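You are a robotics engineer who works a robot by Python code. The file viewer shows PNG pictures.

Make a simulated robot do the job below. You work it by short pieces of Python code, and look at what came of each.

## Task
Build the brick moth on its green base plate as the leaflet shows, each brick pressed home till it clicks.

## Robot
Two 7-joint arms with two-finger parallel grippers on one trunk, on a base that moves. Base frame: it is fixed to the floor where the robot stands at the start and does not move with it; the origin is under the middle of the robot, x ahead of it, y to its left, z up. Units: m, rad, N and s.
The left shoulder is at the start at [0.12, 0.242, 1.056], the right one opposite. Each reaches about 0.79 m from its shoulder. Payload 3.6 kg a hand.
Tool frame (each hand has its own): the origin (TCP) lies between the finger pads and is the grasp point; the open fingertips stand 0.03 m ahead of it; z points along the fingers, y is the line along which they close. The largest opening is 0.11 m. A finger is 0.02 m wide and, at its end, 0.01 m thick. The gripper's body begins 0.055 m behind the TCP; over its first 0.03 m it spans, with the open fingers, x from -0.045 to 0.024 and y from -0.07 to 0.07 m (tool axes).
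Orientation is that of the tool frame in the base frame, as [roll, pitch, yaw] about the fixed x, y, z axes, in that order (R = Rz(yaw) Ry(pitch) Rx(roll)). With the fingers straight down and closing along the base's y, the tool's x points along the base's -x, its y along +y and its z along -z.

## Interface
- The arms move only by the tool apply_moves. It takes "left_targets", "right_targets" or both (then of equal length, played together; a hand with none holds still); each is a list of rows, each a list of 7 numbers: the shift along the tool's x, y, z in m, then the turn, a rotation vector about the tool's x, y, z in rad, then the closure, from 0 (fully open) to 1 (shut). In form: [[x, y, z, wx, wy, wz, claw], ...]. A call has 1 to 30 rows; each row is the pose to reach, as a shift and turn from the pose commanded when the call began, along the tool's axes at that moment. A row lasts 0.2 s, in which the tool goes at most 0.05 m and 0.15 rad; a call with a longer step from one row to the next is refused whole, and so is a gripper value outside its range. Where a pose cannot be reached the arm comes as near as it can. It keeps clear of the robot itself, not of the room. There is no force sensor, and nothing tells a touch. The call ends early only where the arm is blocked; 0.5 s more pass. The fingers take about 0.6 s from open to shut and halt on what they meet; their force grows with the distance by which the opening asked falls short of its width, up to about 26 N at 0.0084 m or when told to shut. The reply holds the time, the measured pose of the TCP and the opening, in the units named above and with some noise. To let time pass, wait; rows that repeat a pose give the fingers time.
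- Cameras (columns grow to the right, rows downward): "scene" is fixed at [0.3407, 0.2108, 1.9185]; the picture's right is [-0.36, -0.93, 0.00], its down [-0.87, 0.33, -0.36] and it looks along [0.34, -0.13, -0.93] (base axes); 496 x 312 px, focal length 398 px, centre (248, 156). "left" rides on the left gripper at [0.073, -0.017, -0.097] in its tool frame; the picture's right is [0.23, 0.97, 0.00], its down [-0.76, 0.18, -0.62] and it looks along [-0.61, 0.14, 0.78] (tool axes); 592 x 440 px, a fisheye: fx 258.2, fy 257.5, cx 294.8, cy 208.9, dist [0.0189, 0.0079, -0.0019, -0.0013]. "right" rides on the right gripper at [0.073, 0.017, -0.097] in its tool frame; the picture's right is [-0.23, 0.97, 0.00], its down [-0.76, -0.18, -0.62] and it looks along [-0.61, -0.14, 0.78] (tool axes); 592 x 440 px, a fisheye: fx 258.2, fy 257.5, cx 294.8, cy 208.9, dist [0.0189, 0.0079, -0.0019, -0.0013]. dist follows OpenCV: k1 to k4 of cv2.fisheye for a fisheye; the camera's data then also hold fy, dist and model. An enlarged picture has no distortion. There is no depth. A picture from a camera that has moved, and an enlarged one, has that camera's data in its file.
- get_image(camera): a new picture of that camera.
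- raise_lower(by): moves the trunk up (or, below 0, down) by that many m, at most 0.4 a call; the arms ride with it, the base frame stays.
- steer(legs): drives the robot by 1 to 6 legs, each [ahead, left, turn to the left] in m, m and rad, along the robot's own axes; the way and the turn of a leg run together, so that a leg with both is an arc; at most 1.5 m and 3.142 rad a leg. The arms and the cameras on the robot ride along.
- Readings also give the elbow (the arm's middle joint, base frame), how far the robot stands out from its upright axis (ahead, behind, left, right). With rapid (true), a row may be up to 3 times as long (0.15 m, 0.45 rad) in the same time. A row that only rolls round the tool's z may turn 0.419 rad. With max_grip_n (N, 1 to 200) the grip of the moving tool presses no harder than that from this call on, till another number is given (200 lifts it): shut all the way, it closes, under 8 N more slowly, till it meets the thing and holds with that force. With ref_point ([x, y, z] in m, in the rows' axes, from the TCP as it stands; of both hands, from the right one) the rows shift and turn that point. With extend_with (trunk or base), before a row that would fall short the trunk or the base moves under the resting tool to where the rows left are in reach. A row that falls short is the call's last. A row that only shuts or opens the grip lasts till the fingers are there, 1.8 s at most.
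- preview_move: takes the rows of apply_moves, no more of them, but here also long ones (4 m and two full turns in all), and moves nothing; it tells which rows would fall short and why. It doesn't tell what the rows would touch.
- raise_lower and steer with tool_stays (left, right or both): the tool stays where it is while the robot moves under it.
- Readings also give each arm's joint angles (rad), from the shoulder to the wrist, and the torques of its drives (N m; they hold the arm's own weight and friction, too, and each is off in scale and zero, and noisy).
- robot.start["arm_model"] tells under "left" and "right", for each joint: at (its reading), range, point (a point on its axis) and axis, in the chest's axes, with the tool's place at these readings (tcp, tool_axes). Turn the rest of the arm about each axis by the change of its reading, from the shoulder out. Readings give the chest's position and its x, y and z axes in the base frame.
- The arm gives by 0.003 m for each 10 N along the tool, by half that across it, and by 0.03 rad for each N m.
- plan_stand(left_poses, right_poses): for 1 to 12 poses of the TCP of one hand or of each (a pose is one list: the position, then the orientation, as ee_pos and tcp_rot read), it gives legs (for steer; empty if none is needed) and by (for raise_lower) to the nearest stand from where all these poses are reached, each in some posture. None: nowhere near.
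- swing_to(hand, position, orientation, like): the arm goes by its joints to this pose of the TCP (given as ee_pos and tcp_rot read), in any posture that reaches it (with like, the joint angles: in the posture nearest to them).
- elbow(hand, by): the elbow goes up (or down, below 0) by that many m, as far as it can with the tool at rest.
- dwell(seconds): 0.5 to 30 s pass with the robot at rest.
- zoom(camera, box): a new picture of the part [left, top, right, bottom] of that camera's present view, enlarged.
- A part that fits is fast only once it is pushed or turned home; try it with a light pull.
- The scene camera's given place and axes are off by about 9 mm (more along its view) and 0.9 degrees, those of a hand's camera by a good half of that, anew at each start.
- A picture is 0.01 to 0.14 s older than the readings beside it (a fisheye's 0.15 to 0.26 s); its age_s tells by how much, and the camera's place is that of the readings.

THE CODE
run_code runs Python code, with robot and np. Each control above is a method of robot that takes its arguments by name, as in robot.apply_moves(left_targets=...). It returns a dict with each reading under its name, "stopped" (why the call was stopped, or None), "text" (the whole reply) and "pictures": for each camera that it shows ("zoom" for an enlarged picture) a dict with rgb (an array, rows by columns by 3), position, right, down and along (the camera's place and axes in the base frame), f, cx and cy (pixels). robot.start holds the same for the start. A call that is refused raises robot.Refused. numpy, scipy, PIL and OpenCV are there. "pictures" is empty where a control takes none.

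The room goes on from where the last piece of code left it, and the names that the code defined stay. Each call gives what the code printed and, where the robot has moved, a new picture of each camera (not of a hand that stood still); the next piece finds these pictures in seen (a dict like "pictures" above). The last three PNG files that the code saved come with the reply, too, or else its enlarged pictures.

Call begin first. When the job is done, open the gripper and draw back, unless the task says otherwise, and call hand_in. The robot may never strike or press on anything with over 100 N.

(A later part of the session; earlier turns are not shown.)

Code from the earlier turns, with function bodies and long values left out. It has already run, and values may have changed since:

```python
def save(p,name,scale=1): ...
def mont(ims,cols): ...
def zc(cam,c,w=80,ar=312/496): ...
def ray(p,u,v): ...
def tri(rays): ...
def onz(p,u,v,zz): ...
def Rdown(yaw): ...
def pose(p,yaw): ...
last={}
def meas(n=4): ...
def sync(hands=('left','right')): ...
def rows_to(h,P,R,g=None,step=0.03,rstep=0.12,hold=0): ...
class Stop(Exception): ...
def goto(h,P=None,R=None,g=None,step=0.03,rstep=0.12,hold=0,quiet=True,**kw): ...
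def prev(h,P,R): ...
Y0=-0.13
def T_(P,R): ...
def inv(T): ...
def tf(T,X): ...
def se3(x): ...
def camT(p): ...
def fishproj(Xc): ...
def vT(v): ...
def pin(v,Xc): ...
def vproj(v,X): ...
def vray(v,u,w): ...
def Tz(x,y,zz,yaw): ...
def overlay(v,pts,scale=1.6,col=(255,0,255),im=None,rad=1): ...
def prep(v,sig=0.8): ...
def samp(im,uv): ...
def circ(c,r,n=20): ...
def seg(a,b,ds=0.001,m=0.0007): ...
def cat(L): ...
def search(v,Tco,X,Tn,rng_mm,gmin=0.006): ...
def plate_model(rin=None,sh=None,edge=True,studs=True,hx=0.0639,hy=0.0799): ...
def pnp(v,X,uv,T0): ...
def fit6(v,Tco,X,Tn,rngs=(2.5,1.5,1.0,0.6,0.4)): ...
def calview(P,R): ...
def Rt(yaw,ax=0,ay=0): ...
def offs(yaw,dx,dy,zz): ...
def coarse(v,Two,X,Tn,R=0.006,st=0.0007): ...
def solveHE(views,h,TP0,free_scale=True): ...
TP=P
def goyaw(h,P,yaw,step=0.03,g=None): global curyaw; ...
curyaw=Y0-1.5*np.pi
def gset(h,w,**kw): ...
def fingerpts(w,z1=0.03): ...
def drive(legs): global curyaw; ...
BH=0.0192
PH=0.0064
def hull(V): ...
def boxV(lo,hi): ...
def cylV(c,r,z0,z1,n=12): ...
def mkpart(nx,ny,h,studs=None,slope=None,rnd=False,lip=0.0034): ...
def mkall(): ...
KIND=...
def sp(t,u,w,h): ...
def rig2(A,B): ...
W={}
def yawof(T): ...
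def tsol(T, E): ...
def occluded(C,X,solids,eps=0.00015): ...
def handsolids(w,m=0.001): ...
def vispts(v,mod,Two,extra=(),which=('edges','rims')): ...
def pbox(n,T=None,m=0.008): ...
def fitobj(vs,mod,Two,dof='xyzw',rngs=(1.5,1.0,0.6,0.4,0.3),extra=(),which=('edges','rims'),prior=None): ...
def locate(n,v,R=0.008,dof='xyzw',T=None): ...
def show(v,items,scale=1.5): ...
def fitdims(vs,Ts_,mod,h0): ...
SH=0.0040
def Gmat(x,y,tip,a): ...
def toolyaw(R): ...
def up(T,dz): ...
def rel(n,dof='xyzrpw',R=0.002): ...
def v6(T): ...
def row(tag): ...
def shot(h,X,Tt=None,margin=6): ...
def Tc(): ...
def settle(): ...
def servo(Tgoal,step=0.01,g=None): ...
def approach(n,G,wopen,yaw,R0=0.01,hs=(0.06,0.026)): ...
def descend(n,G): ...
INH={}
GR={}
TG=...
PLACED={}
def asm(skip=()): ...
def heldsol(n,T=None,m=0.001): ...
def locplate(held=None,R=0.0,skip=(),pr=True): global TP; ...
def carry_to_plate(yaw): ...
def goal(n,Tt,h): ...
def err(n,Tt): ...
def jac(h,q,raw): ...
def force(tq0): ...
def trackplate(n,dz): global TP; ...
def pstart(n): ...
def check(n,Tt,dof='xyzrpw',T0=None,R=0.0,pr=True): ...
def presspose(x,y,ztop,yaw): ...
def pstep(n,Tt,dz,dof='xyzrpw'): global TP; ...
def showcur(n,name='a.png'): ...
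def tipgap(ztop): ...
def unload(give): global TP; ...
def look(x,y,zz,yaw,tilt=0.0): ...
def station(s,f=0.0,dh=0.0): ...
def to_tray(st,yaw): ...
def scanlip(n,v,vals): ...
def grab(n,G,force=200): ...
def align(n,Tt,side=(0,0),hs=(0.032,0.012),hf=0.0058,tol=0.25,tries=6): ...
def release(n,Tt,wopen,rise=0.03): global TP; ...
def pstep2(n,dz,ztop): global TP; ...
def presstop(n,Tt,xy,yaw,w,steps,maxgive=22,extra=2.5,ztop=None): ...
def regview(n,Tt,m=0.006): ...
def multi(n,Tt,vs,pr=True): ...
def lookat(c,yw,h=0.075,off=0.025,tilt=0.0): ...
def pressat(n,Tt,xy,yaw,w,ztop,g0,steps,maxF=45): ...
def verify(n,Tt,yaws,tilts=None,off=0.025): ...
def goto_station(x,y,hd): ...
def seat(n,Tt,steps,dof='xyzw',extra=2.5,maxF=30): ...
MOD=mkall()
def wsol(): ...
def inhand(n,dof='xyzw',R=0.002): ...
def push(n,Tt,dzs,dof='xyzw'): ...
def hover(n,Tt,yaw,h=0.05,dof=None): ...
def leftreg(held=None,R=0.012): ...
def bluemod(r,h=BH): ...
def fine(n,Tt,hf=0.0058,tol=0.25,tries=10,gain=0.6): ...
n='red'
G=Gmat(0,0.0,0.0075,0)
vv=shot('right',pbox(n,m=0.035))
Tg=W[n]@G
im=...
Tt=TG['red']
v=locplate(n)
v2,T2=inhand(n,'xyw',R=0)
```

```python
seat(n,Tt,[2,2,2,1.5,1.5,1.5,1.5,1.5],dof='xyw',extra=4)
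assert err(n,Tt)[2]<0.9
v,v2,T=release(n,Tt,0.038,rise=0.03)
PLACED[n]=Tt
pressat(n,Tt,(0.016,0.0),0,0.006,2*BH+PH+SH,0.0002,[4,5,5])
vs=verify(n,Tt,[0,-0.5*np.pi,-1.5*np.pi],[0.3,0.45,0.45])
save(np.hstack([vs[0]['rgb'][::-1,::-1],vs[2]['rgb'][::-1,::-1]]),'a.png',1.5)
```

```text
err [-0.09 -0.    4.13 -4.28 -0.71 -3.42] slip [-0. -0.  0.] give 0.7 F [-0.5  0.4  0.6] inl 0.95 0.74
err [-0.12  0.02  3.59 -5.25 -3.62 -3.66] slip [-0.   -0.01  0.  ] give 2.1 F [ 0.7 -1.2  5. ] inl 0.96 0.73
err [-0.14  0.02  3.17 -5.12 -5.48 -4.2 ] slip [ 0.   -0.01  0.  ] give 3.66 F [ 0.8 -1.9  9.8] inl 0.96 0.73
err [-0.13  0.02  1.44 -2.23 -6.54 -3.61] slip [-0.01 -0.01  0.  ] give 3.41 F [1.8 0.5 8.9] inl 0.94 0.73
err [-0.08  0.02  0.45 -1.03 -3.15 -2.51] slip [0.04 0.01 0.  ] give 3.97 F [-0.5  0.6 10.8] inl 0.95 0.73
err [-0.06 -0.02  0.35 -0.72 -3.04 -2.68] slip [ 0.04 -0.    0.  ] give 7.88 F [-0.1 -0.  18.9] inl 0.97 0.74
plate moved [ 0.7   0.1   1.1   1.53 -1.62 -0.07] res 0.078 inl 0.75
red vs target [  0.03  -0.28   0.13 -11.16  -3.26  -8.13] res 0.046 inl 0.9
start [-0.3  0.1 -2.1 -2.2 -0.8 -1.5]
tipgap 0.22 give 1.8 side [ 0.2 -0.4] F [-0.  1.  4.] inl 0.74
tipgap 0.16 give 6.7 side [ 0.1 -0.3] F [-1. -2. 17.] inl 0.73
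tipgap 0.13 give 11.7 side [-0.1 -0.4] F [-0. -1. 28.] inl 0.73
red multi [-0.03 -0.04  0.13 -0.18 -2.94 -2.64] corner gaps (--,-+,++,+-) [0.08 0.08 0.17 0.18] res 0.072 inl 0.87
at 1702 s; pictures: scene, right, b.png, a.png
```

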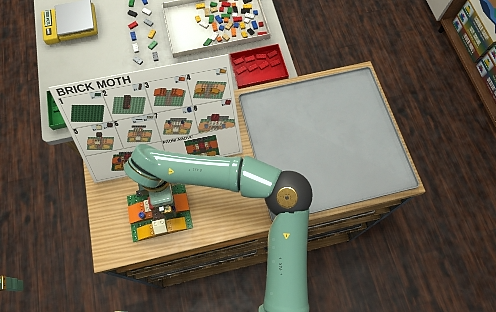

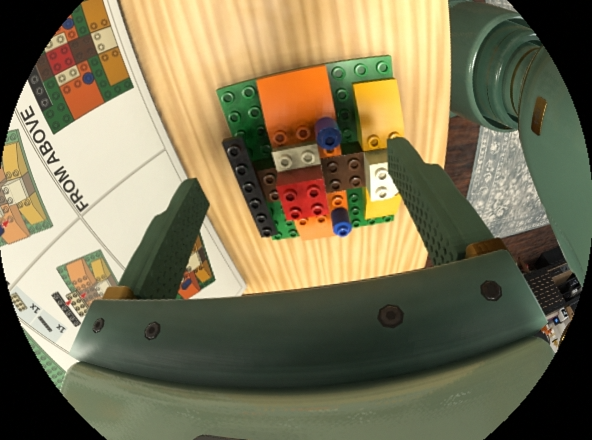

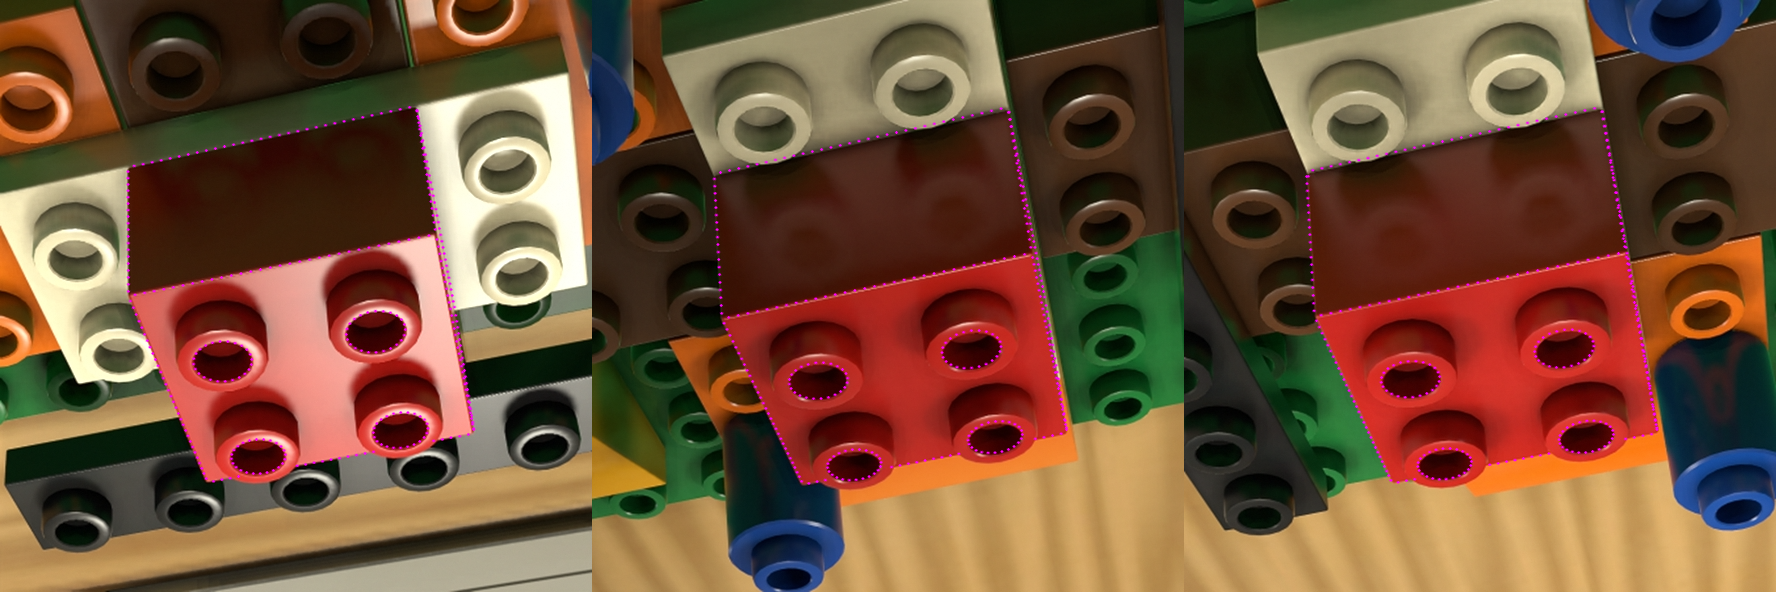

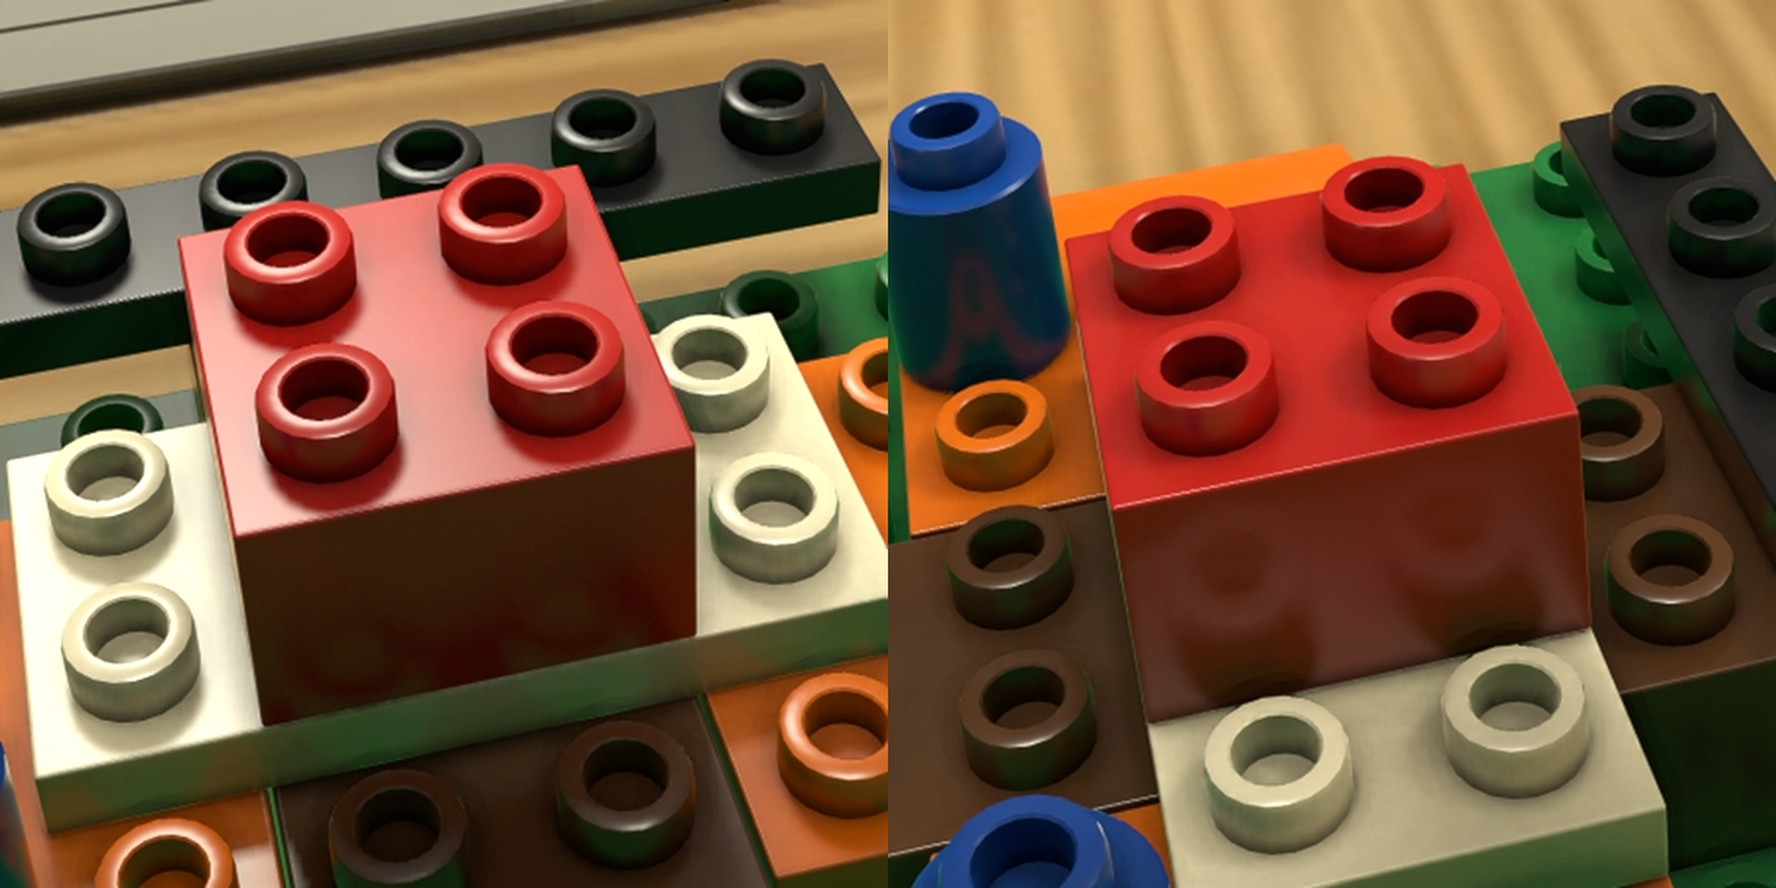

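```python
NOM=dict(brown6=TG['brown6'],or2=TG['or_L'],or1=TG['or_R'],y1=TG['y_L'],y2=TG['y_R'],cslope=TG['cslope'],brown2=TG['brown2'],black=TG['black'],cream=TG['cream'],blue1=TG['blue_L'],blue2=TG['blue_R'],red=TG['red'])
PLACED.update(NOM)
def survey():
    VS={k:[] for k in NOM}; whole=[]
    for yw,t,off in [(-1.5*np.pi,0.35,0.045),(-np.pi,0,-0.01),(-0.5*np.pi,0.35,0.045),(0,0.4,0.05)]:
        look(-off*np.cos(yw),-off*np.sin(yw),0.115,yw,t)
        whole.append(locplate(None,0.003,pr=False))
        for k,Tk in NOM.items():
            v=shot('right',pbox(k,TP@Tk,0.004)); v['Tc']=inv(TP)@vT(v); v['Tt']=inv(TP)@v['Tt']; VS[k].append(v)
        if t: goto('right',None,Rdown(curyaw))
    return VS,whole
VS,whole=survey()
for k,Tk in NOM.items():
    mod=MOD[KIND[k]]; ex=[tsol(Tp,e) for j,Tp in NOM.items() if j!=k for e in MOD[KIND[j]]['solids']]
    b=fitobj(VS[k],mod,Tk,'xyz' if mod['rnd'] else 'xyzrpw',rngs=(0.8,0.6,0.4,0.3),extra=ex); E=inv(Tk)@b[0]
    print(k,v6(E).round(2),(tf(E,[[sx*mod['hx'],sy*mod['hy'],0] for sx,sy in[(-1,-1),(-1,1),(1,1),(1,-1)]])[:,2]*1e3).round(2),round(b[2],2))
save(mont([w['rgb'][::-1,::-1] for w in whole],2),'a.png',1.3)
save(np.hstack([VS['cslope'][3]['rgb'][::-1,::-1],VS['brown2'][1]['rgb'][::-1,::-1]]),'b.png',1.4)
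```

```text
brown6 [-0.05  0.01  0.01  0.4   1.13 -1.95] [ 0.06  0.07 -0.03 -0.05] 0.82
or2 [0.05 0.06 0.12 2.27 0.45 0.46] [0.06 0.2  0.18 0.03] 0.76
or1 [ 0.02  0.04  0.07  2.82 -2.15  0.84] [-0.07  0.11  0.21  0.03] 0.77
y1 [-0.02  0.1   0.08  5.21 -0.17  0.07] [-0.05  0.2   0.2  -0.04] 0.76
y2 [-0.01  0.03 -0.01  6.97  1.69 -0.49] [-0.15  0.18  0.13 -0.2 ] 0.76
cslope [-0.13  0.09  0.1   0.32 12.3   0.59] [ 0.28  0.29 -0.09 -0.1 ] 0.75
brown2 [  0.38  -0.09   0.09   1.79 -15.69   1.81] [-0.19 -0.13  0.36  0.3 ] 0.85
black [-0.16 -0.02  0.12  0.32  7.01  0.83] [0.16 0.19 0.08 0.05] 0.86
cream [0.01 0.04 0.1  0.58 3.98 0.09] [0.15 0.18 0.06 0.02] 0.87
blue1 [-0.01  0.09 -0.01  0.    0.    0.  ] [-0.01 -0.01 -0.01 -0.01] 0.75
blue2 [ 0.   -0.02 -0.16  0.    0.    0.  ] [-0.16 -0.16 -0.16 -0.16] 0.77
red [-0.04  0.02  0.15  1.24  0.37 -0.96] [0.14 0.17 0.16 0.12] 0.89
at 1720 s; pictures: scene, right, a.png, b.png
```

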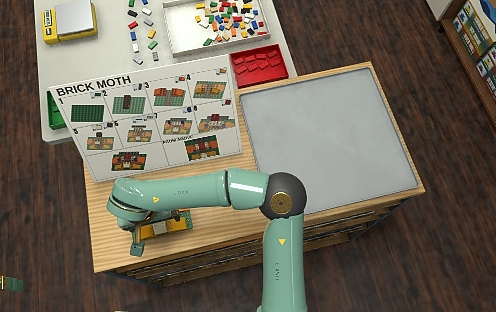

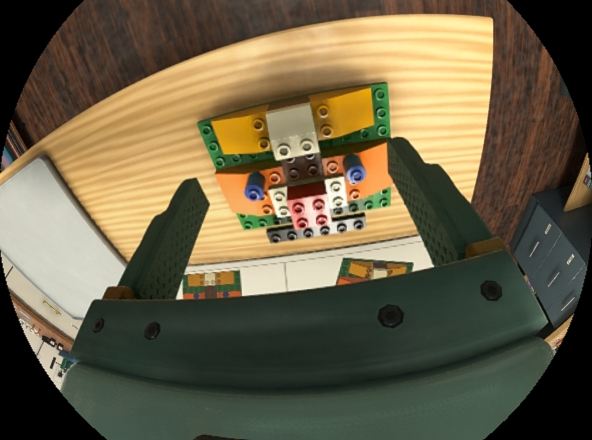

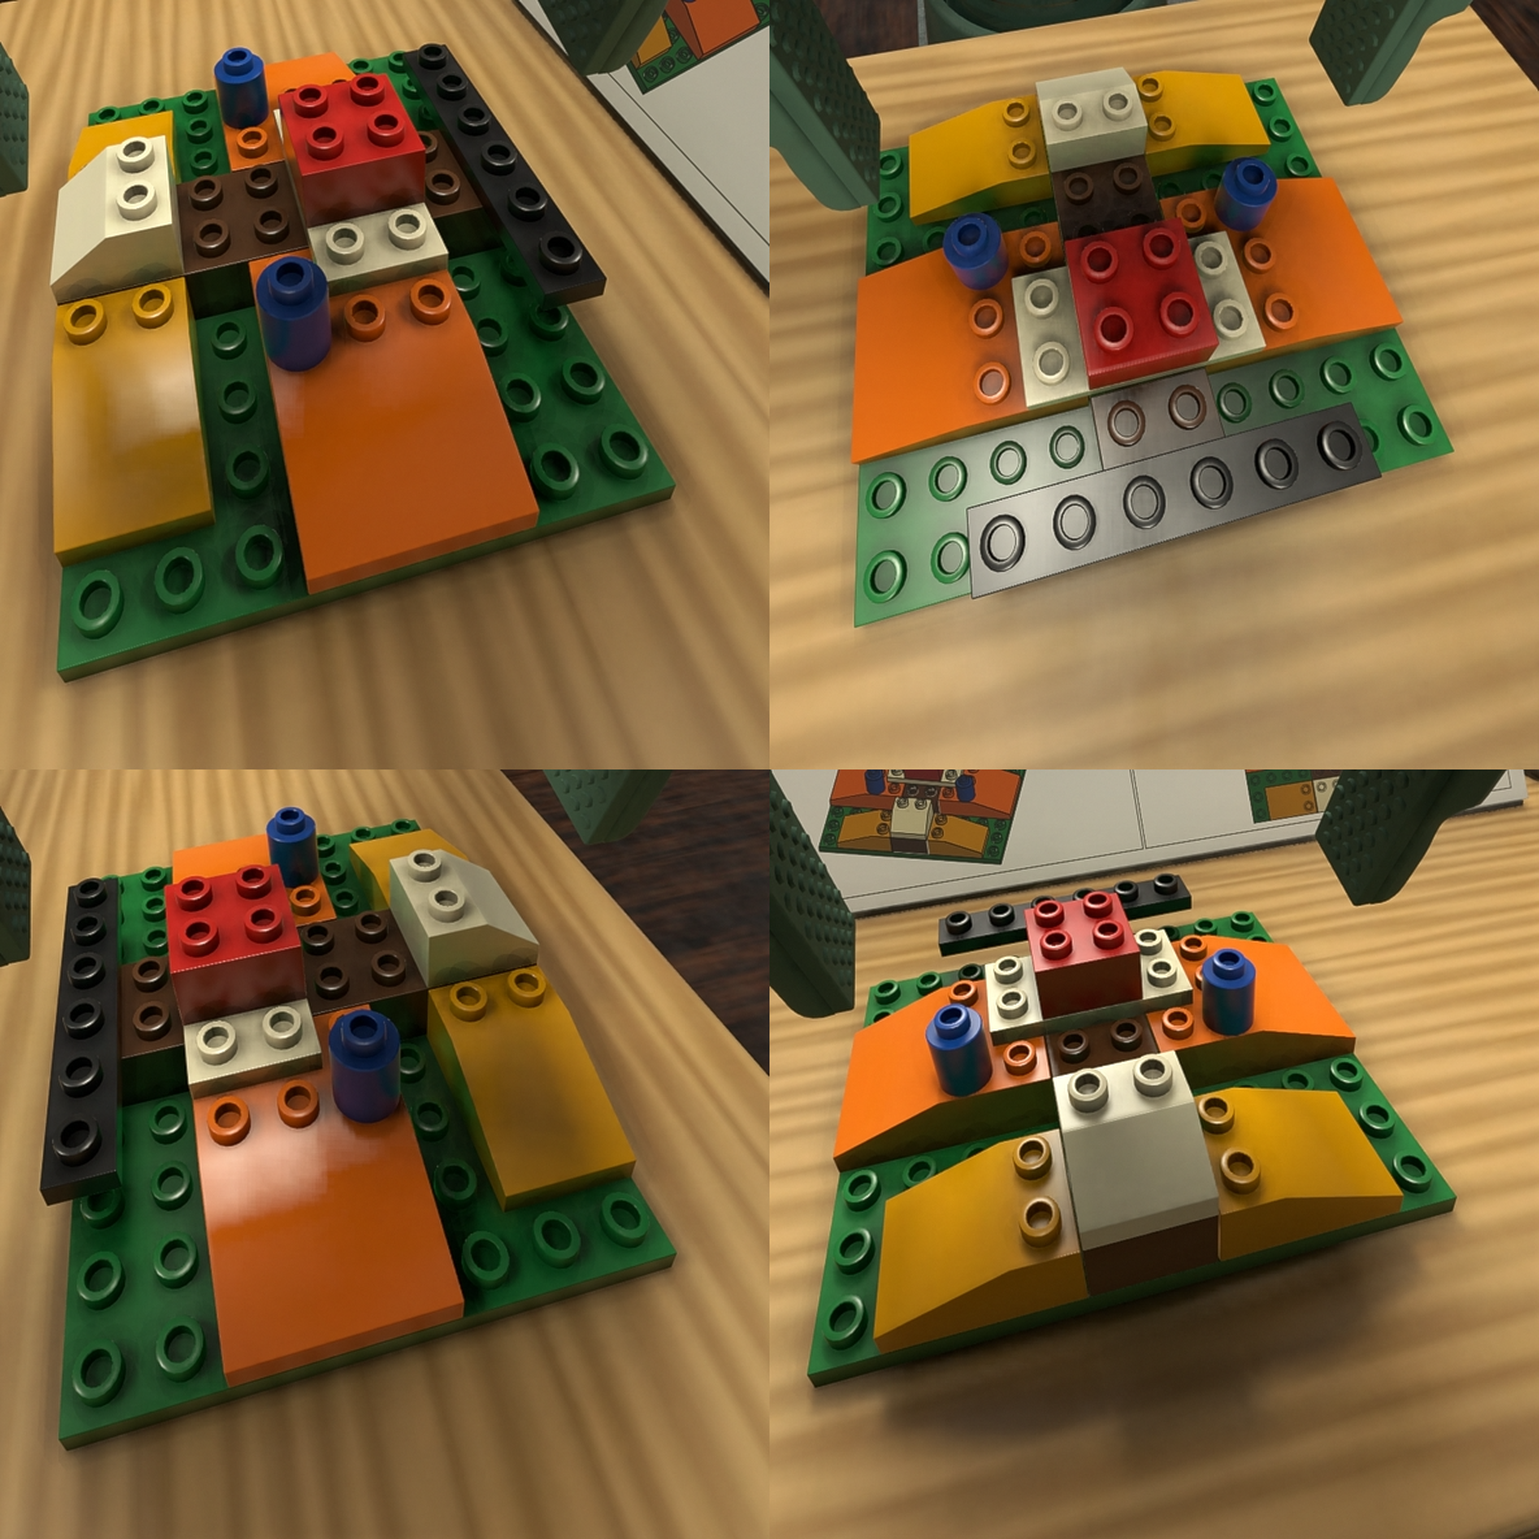

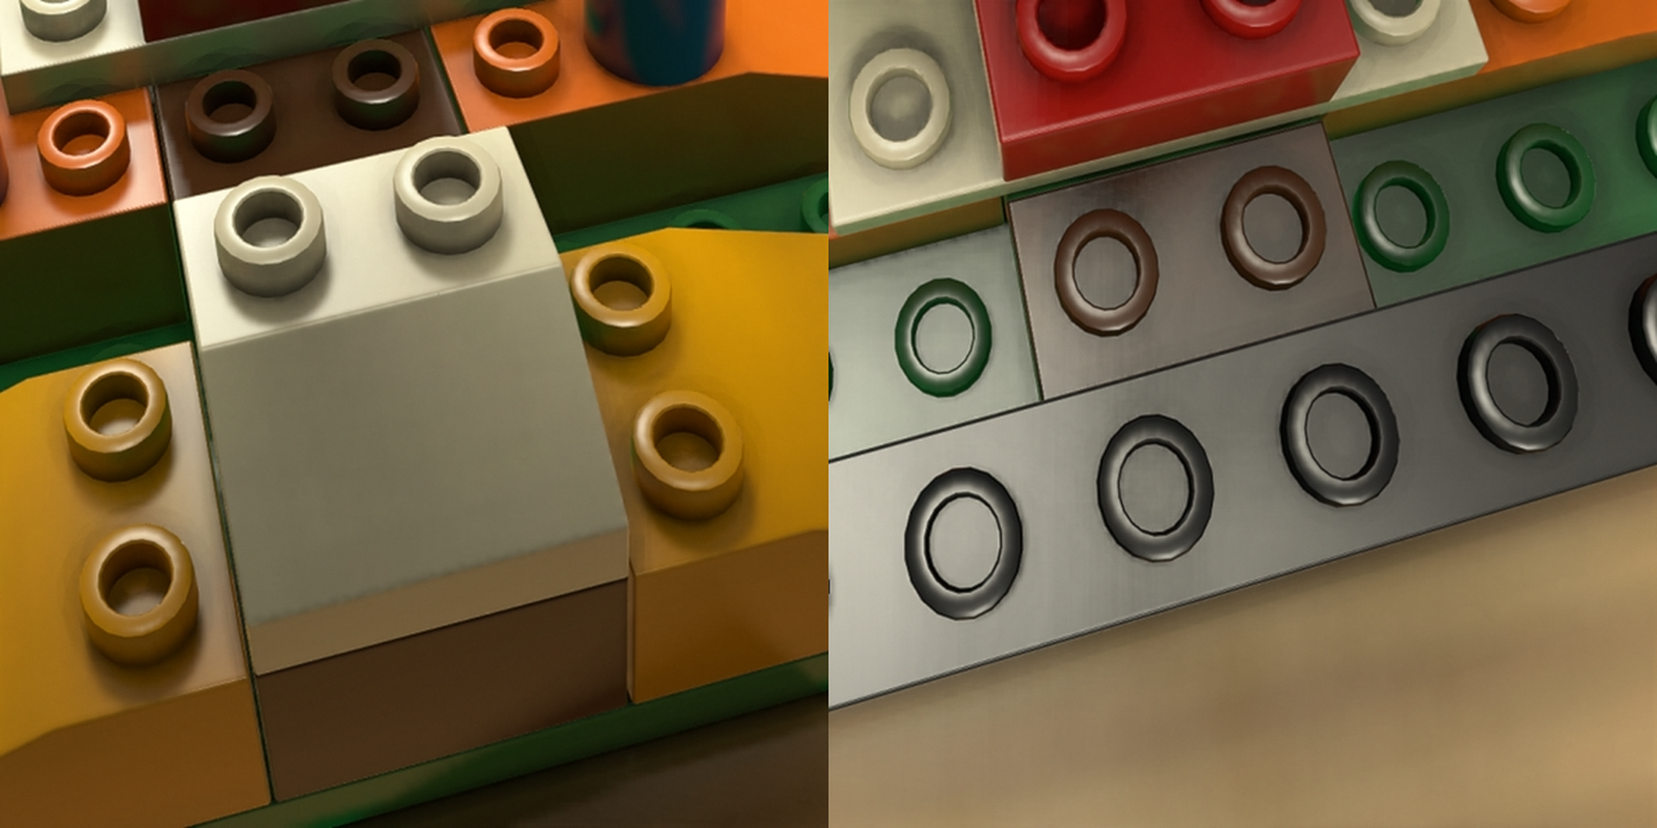

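```python
n='cslope';Tt=TG['cslope']
def seam():
    look(-0.048-0.045,0,0.095,0,0.55); locplate(None,0.003,pr=False)
    v=shot('right',tf(TP,boxV((-.066,-.022,0),(-.062,.022,.028))),margin=2); goto('right',None,Rdown(curyaw)); return v
s0=seam()
pressat(n,Tt,(-0.048-0.018,0.0),0,0.004,2*BH-0.008*0.795,0.0002,[4,3,3,2])
servo(up(Tc(),0.04)); gset('right',0.10)
s1=seam()
save(np.hstack([s0['rgb'][::-1,::-1],s1['rgb'][::-1,::-1]]),'a.png',1.5)
vs=verify(n,Tt,[0,-0.5*np.pi,-1.5*np.pi],[0.45,0.45,0.45])
```

```text
start [-0.6  0.2 -2.8  7.8 -2.2 -4.5]
tipgap 0.2 give 1.2 side [ 0.5 -0.5] F [-1. -0.  4.] inl 0.83
tipgap -0.62 give 3.2 side [ 1.4 -0.9] F [-1.  1.  9.] inl 0.82
tipgap -0.99 give 6.0 side [ 1.5 -0.9] F [-3.  1. 16.] inl 0.83
tipgap -1.09 give 8.1 side [ 1.4 -0.9] F [-3.  0. 21.] inl 0.82
cslope multi [-0.06 -0.11 -0.   -5.51  0.32  2.5 ] corner gaps (--,-+,++,+-) [ 0.09 -0.08 -0.09  0.08] res 0.09 inl 0.73
at 1769 s; pictures: scene, right, a.png, b.png
```

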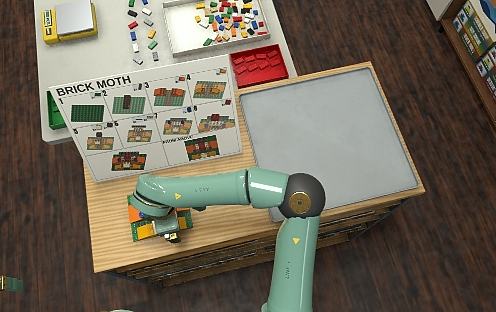

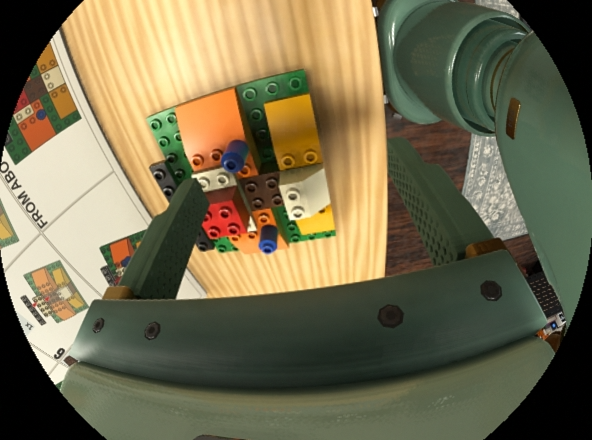

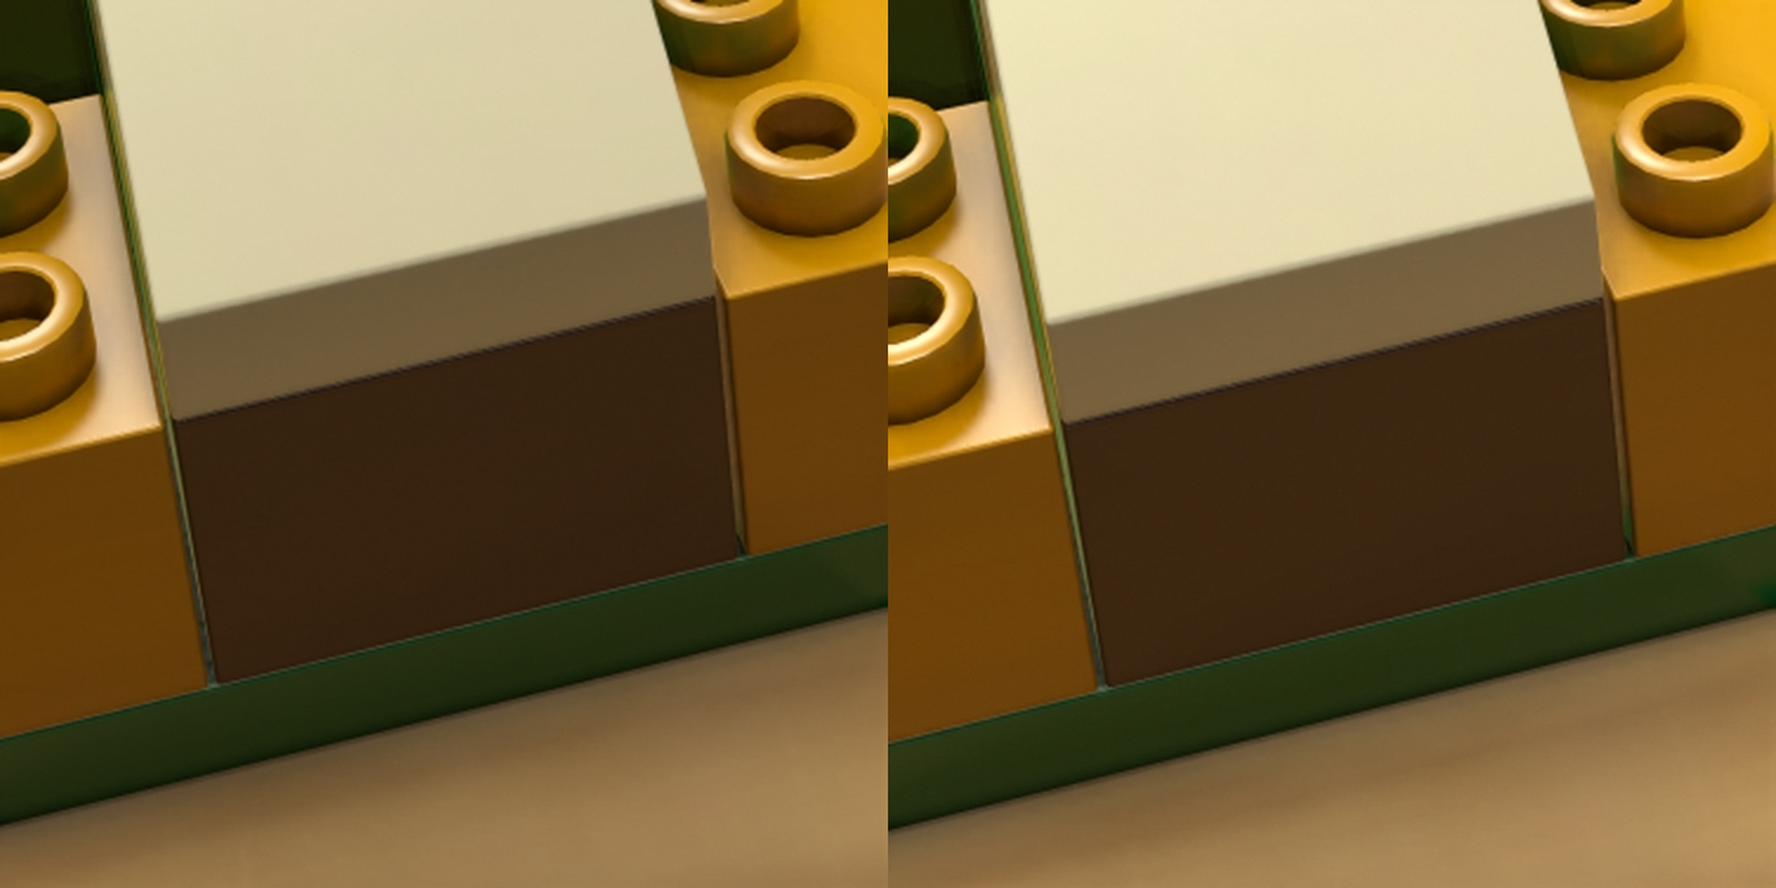

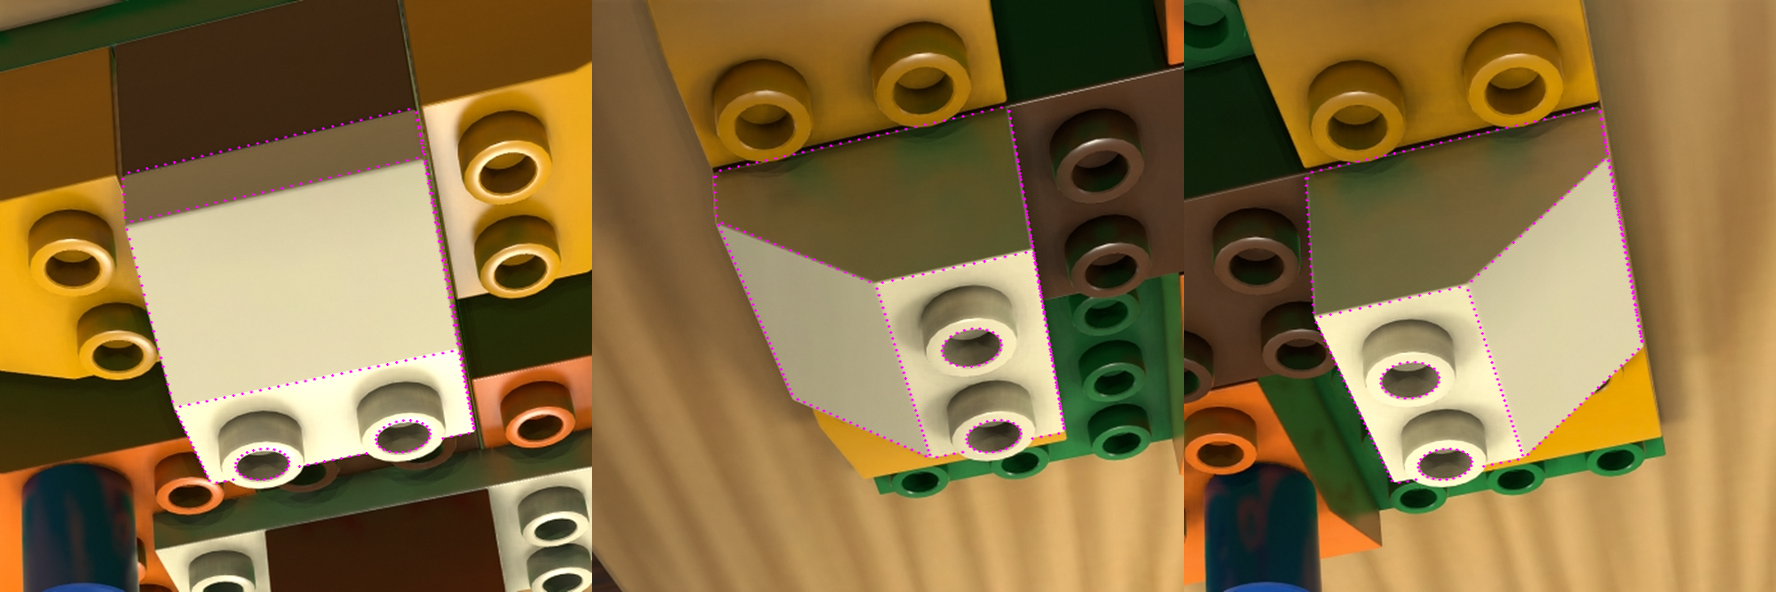

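```python
servo(up(Tc(),0.06)); gset('right',0.11)
b=last['base'];c,s=np.cos(b[2]),np.sin(b[2]); loc=np.array([0.42,-0.2])
goyaw('right',[b[0]+c*loc[0]-s*loc[1],b[1]+s*loc[0]+c*loc[1],1.08],Y0-0.2); settle()
drive([[-0.16,0,0]])
print(last['raw']['text'])
save(np.hstack([zc('scene',(160,212),110)['rgb'],zc('scene',(202,148),70)['rgb']]),'a.png',1.8)
save(np.hstack([robot.start['pictures']['scene']['rgb'],robot.get_image(camera='scene')['pictures']['scene']['rgb']]),'b.png',1.8)
```

```text
base [-0.0041  0.4506 -0.122 ] right [0.3948 0.1995 1.0787] yaw -0.3255926535897933
t: 1785.9
left_ee_pos: [0.4019, 0.6986, 1.0965]
left_tcp_rot: [3.141, -0.001, 3.022]
left_gripper_width: 0.11
left_joint angles: [2.983, 1.155, -1.932, 2.166, -1.745, 2.395, -2.997]
left_joint torques: [6.41, -6.14, 4.5, -3.53, 0.08, -0.23, 0.12]
left_elbow: [0.2577, 0.9394, 1.1832]
right_ee_pos: [0.3948, 0.1995, 1.0787]
right_tcp_rot: [3.14, -0.002, 2.816]
right_gripper_width: 0.1097
right_joint angles: [2.716, 0.843, -1.794, 2.054, -1.604, 2.084, -2.457]
right_joint torques: [10.47, -3.12, 5.02, -3.54, 0.02, -0.05, -0.04]
right_elbow: [0.2136, -0.0351, 1.2184]
trunk travel left (down, up): [-0.171, 0.592]
robot x, y, heading: [-0.0041, 0.4506, -0.122]
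stands out: [0.481, 0.314, 0.587, 0.523]
chest position: [0.1187, 0.4362, 1.0569]
chest axes: [[0.9457, -0.1169, -0.3033], [0.1226, 0.9925, 0.0], [0.301, -0.0372, 0.9529]]
at 1786 s; pictures: scene, right, left, a.png, b.png
```

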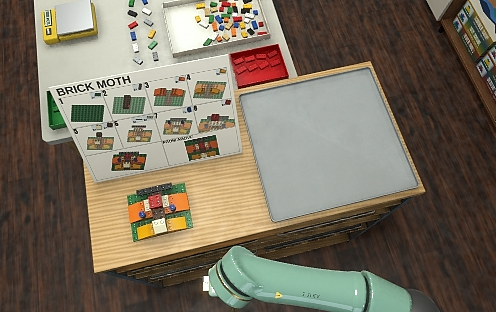

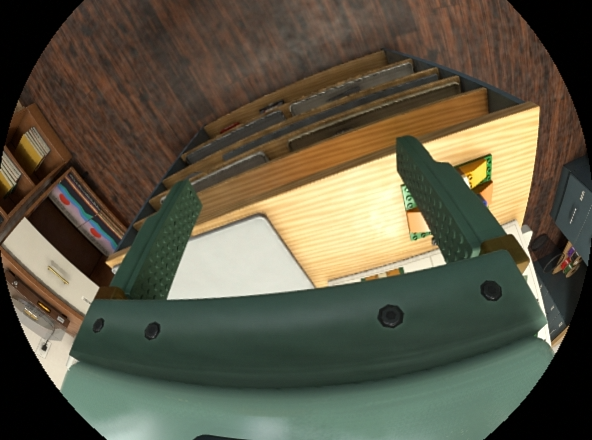

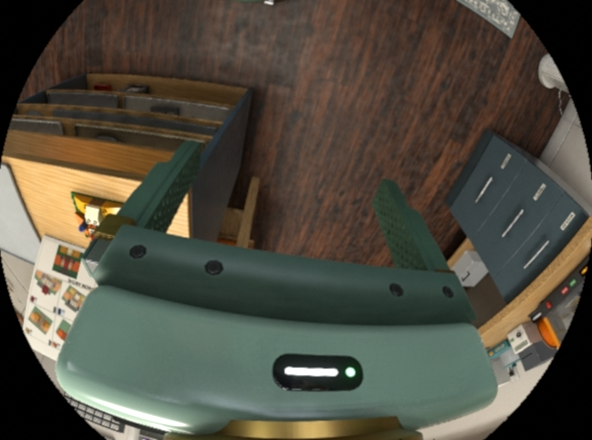

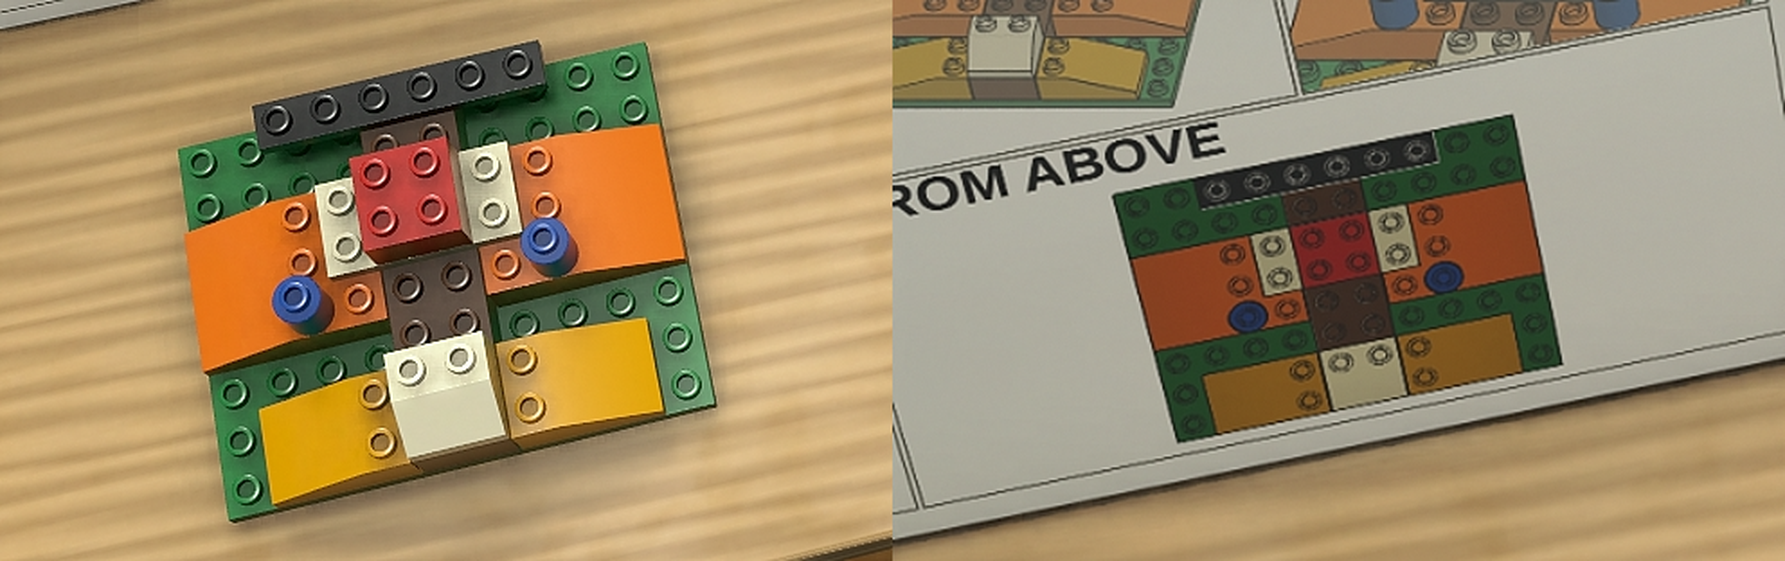

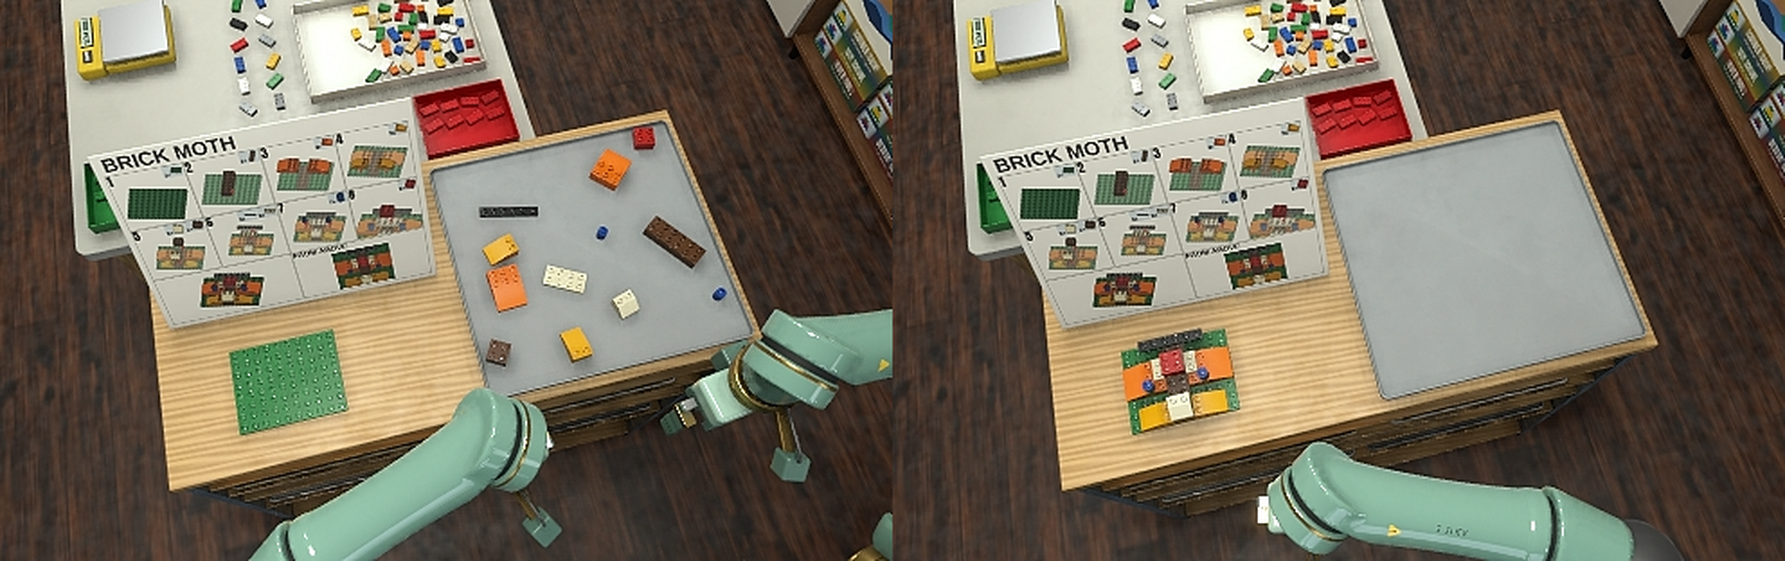

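Request:
hand_in()

```text
Handed in.
```

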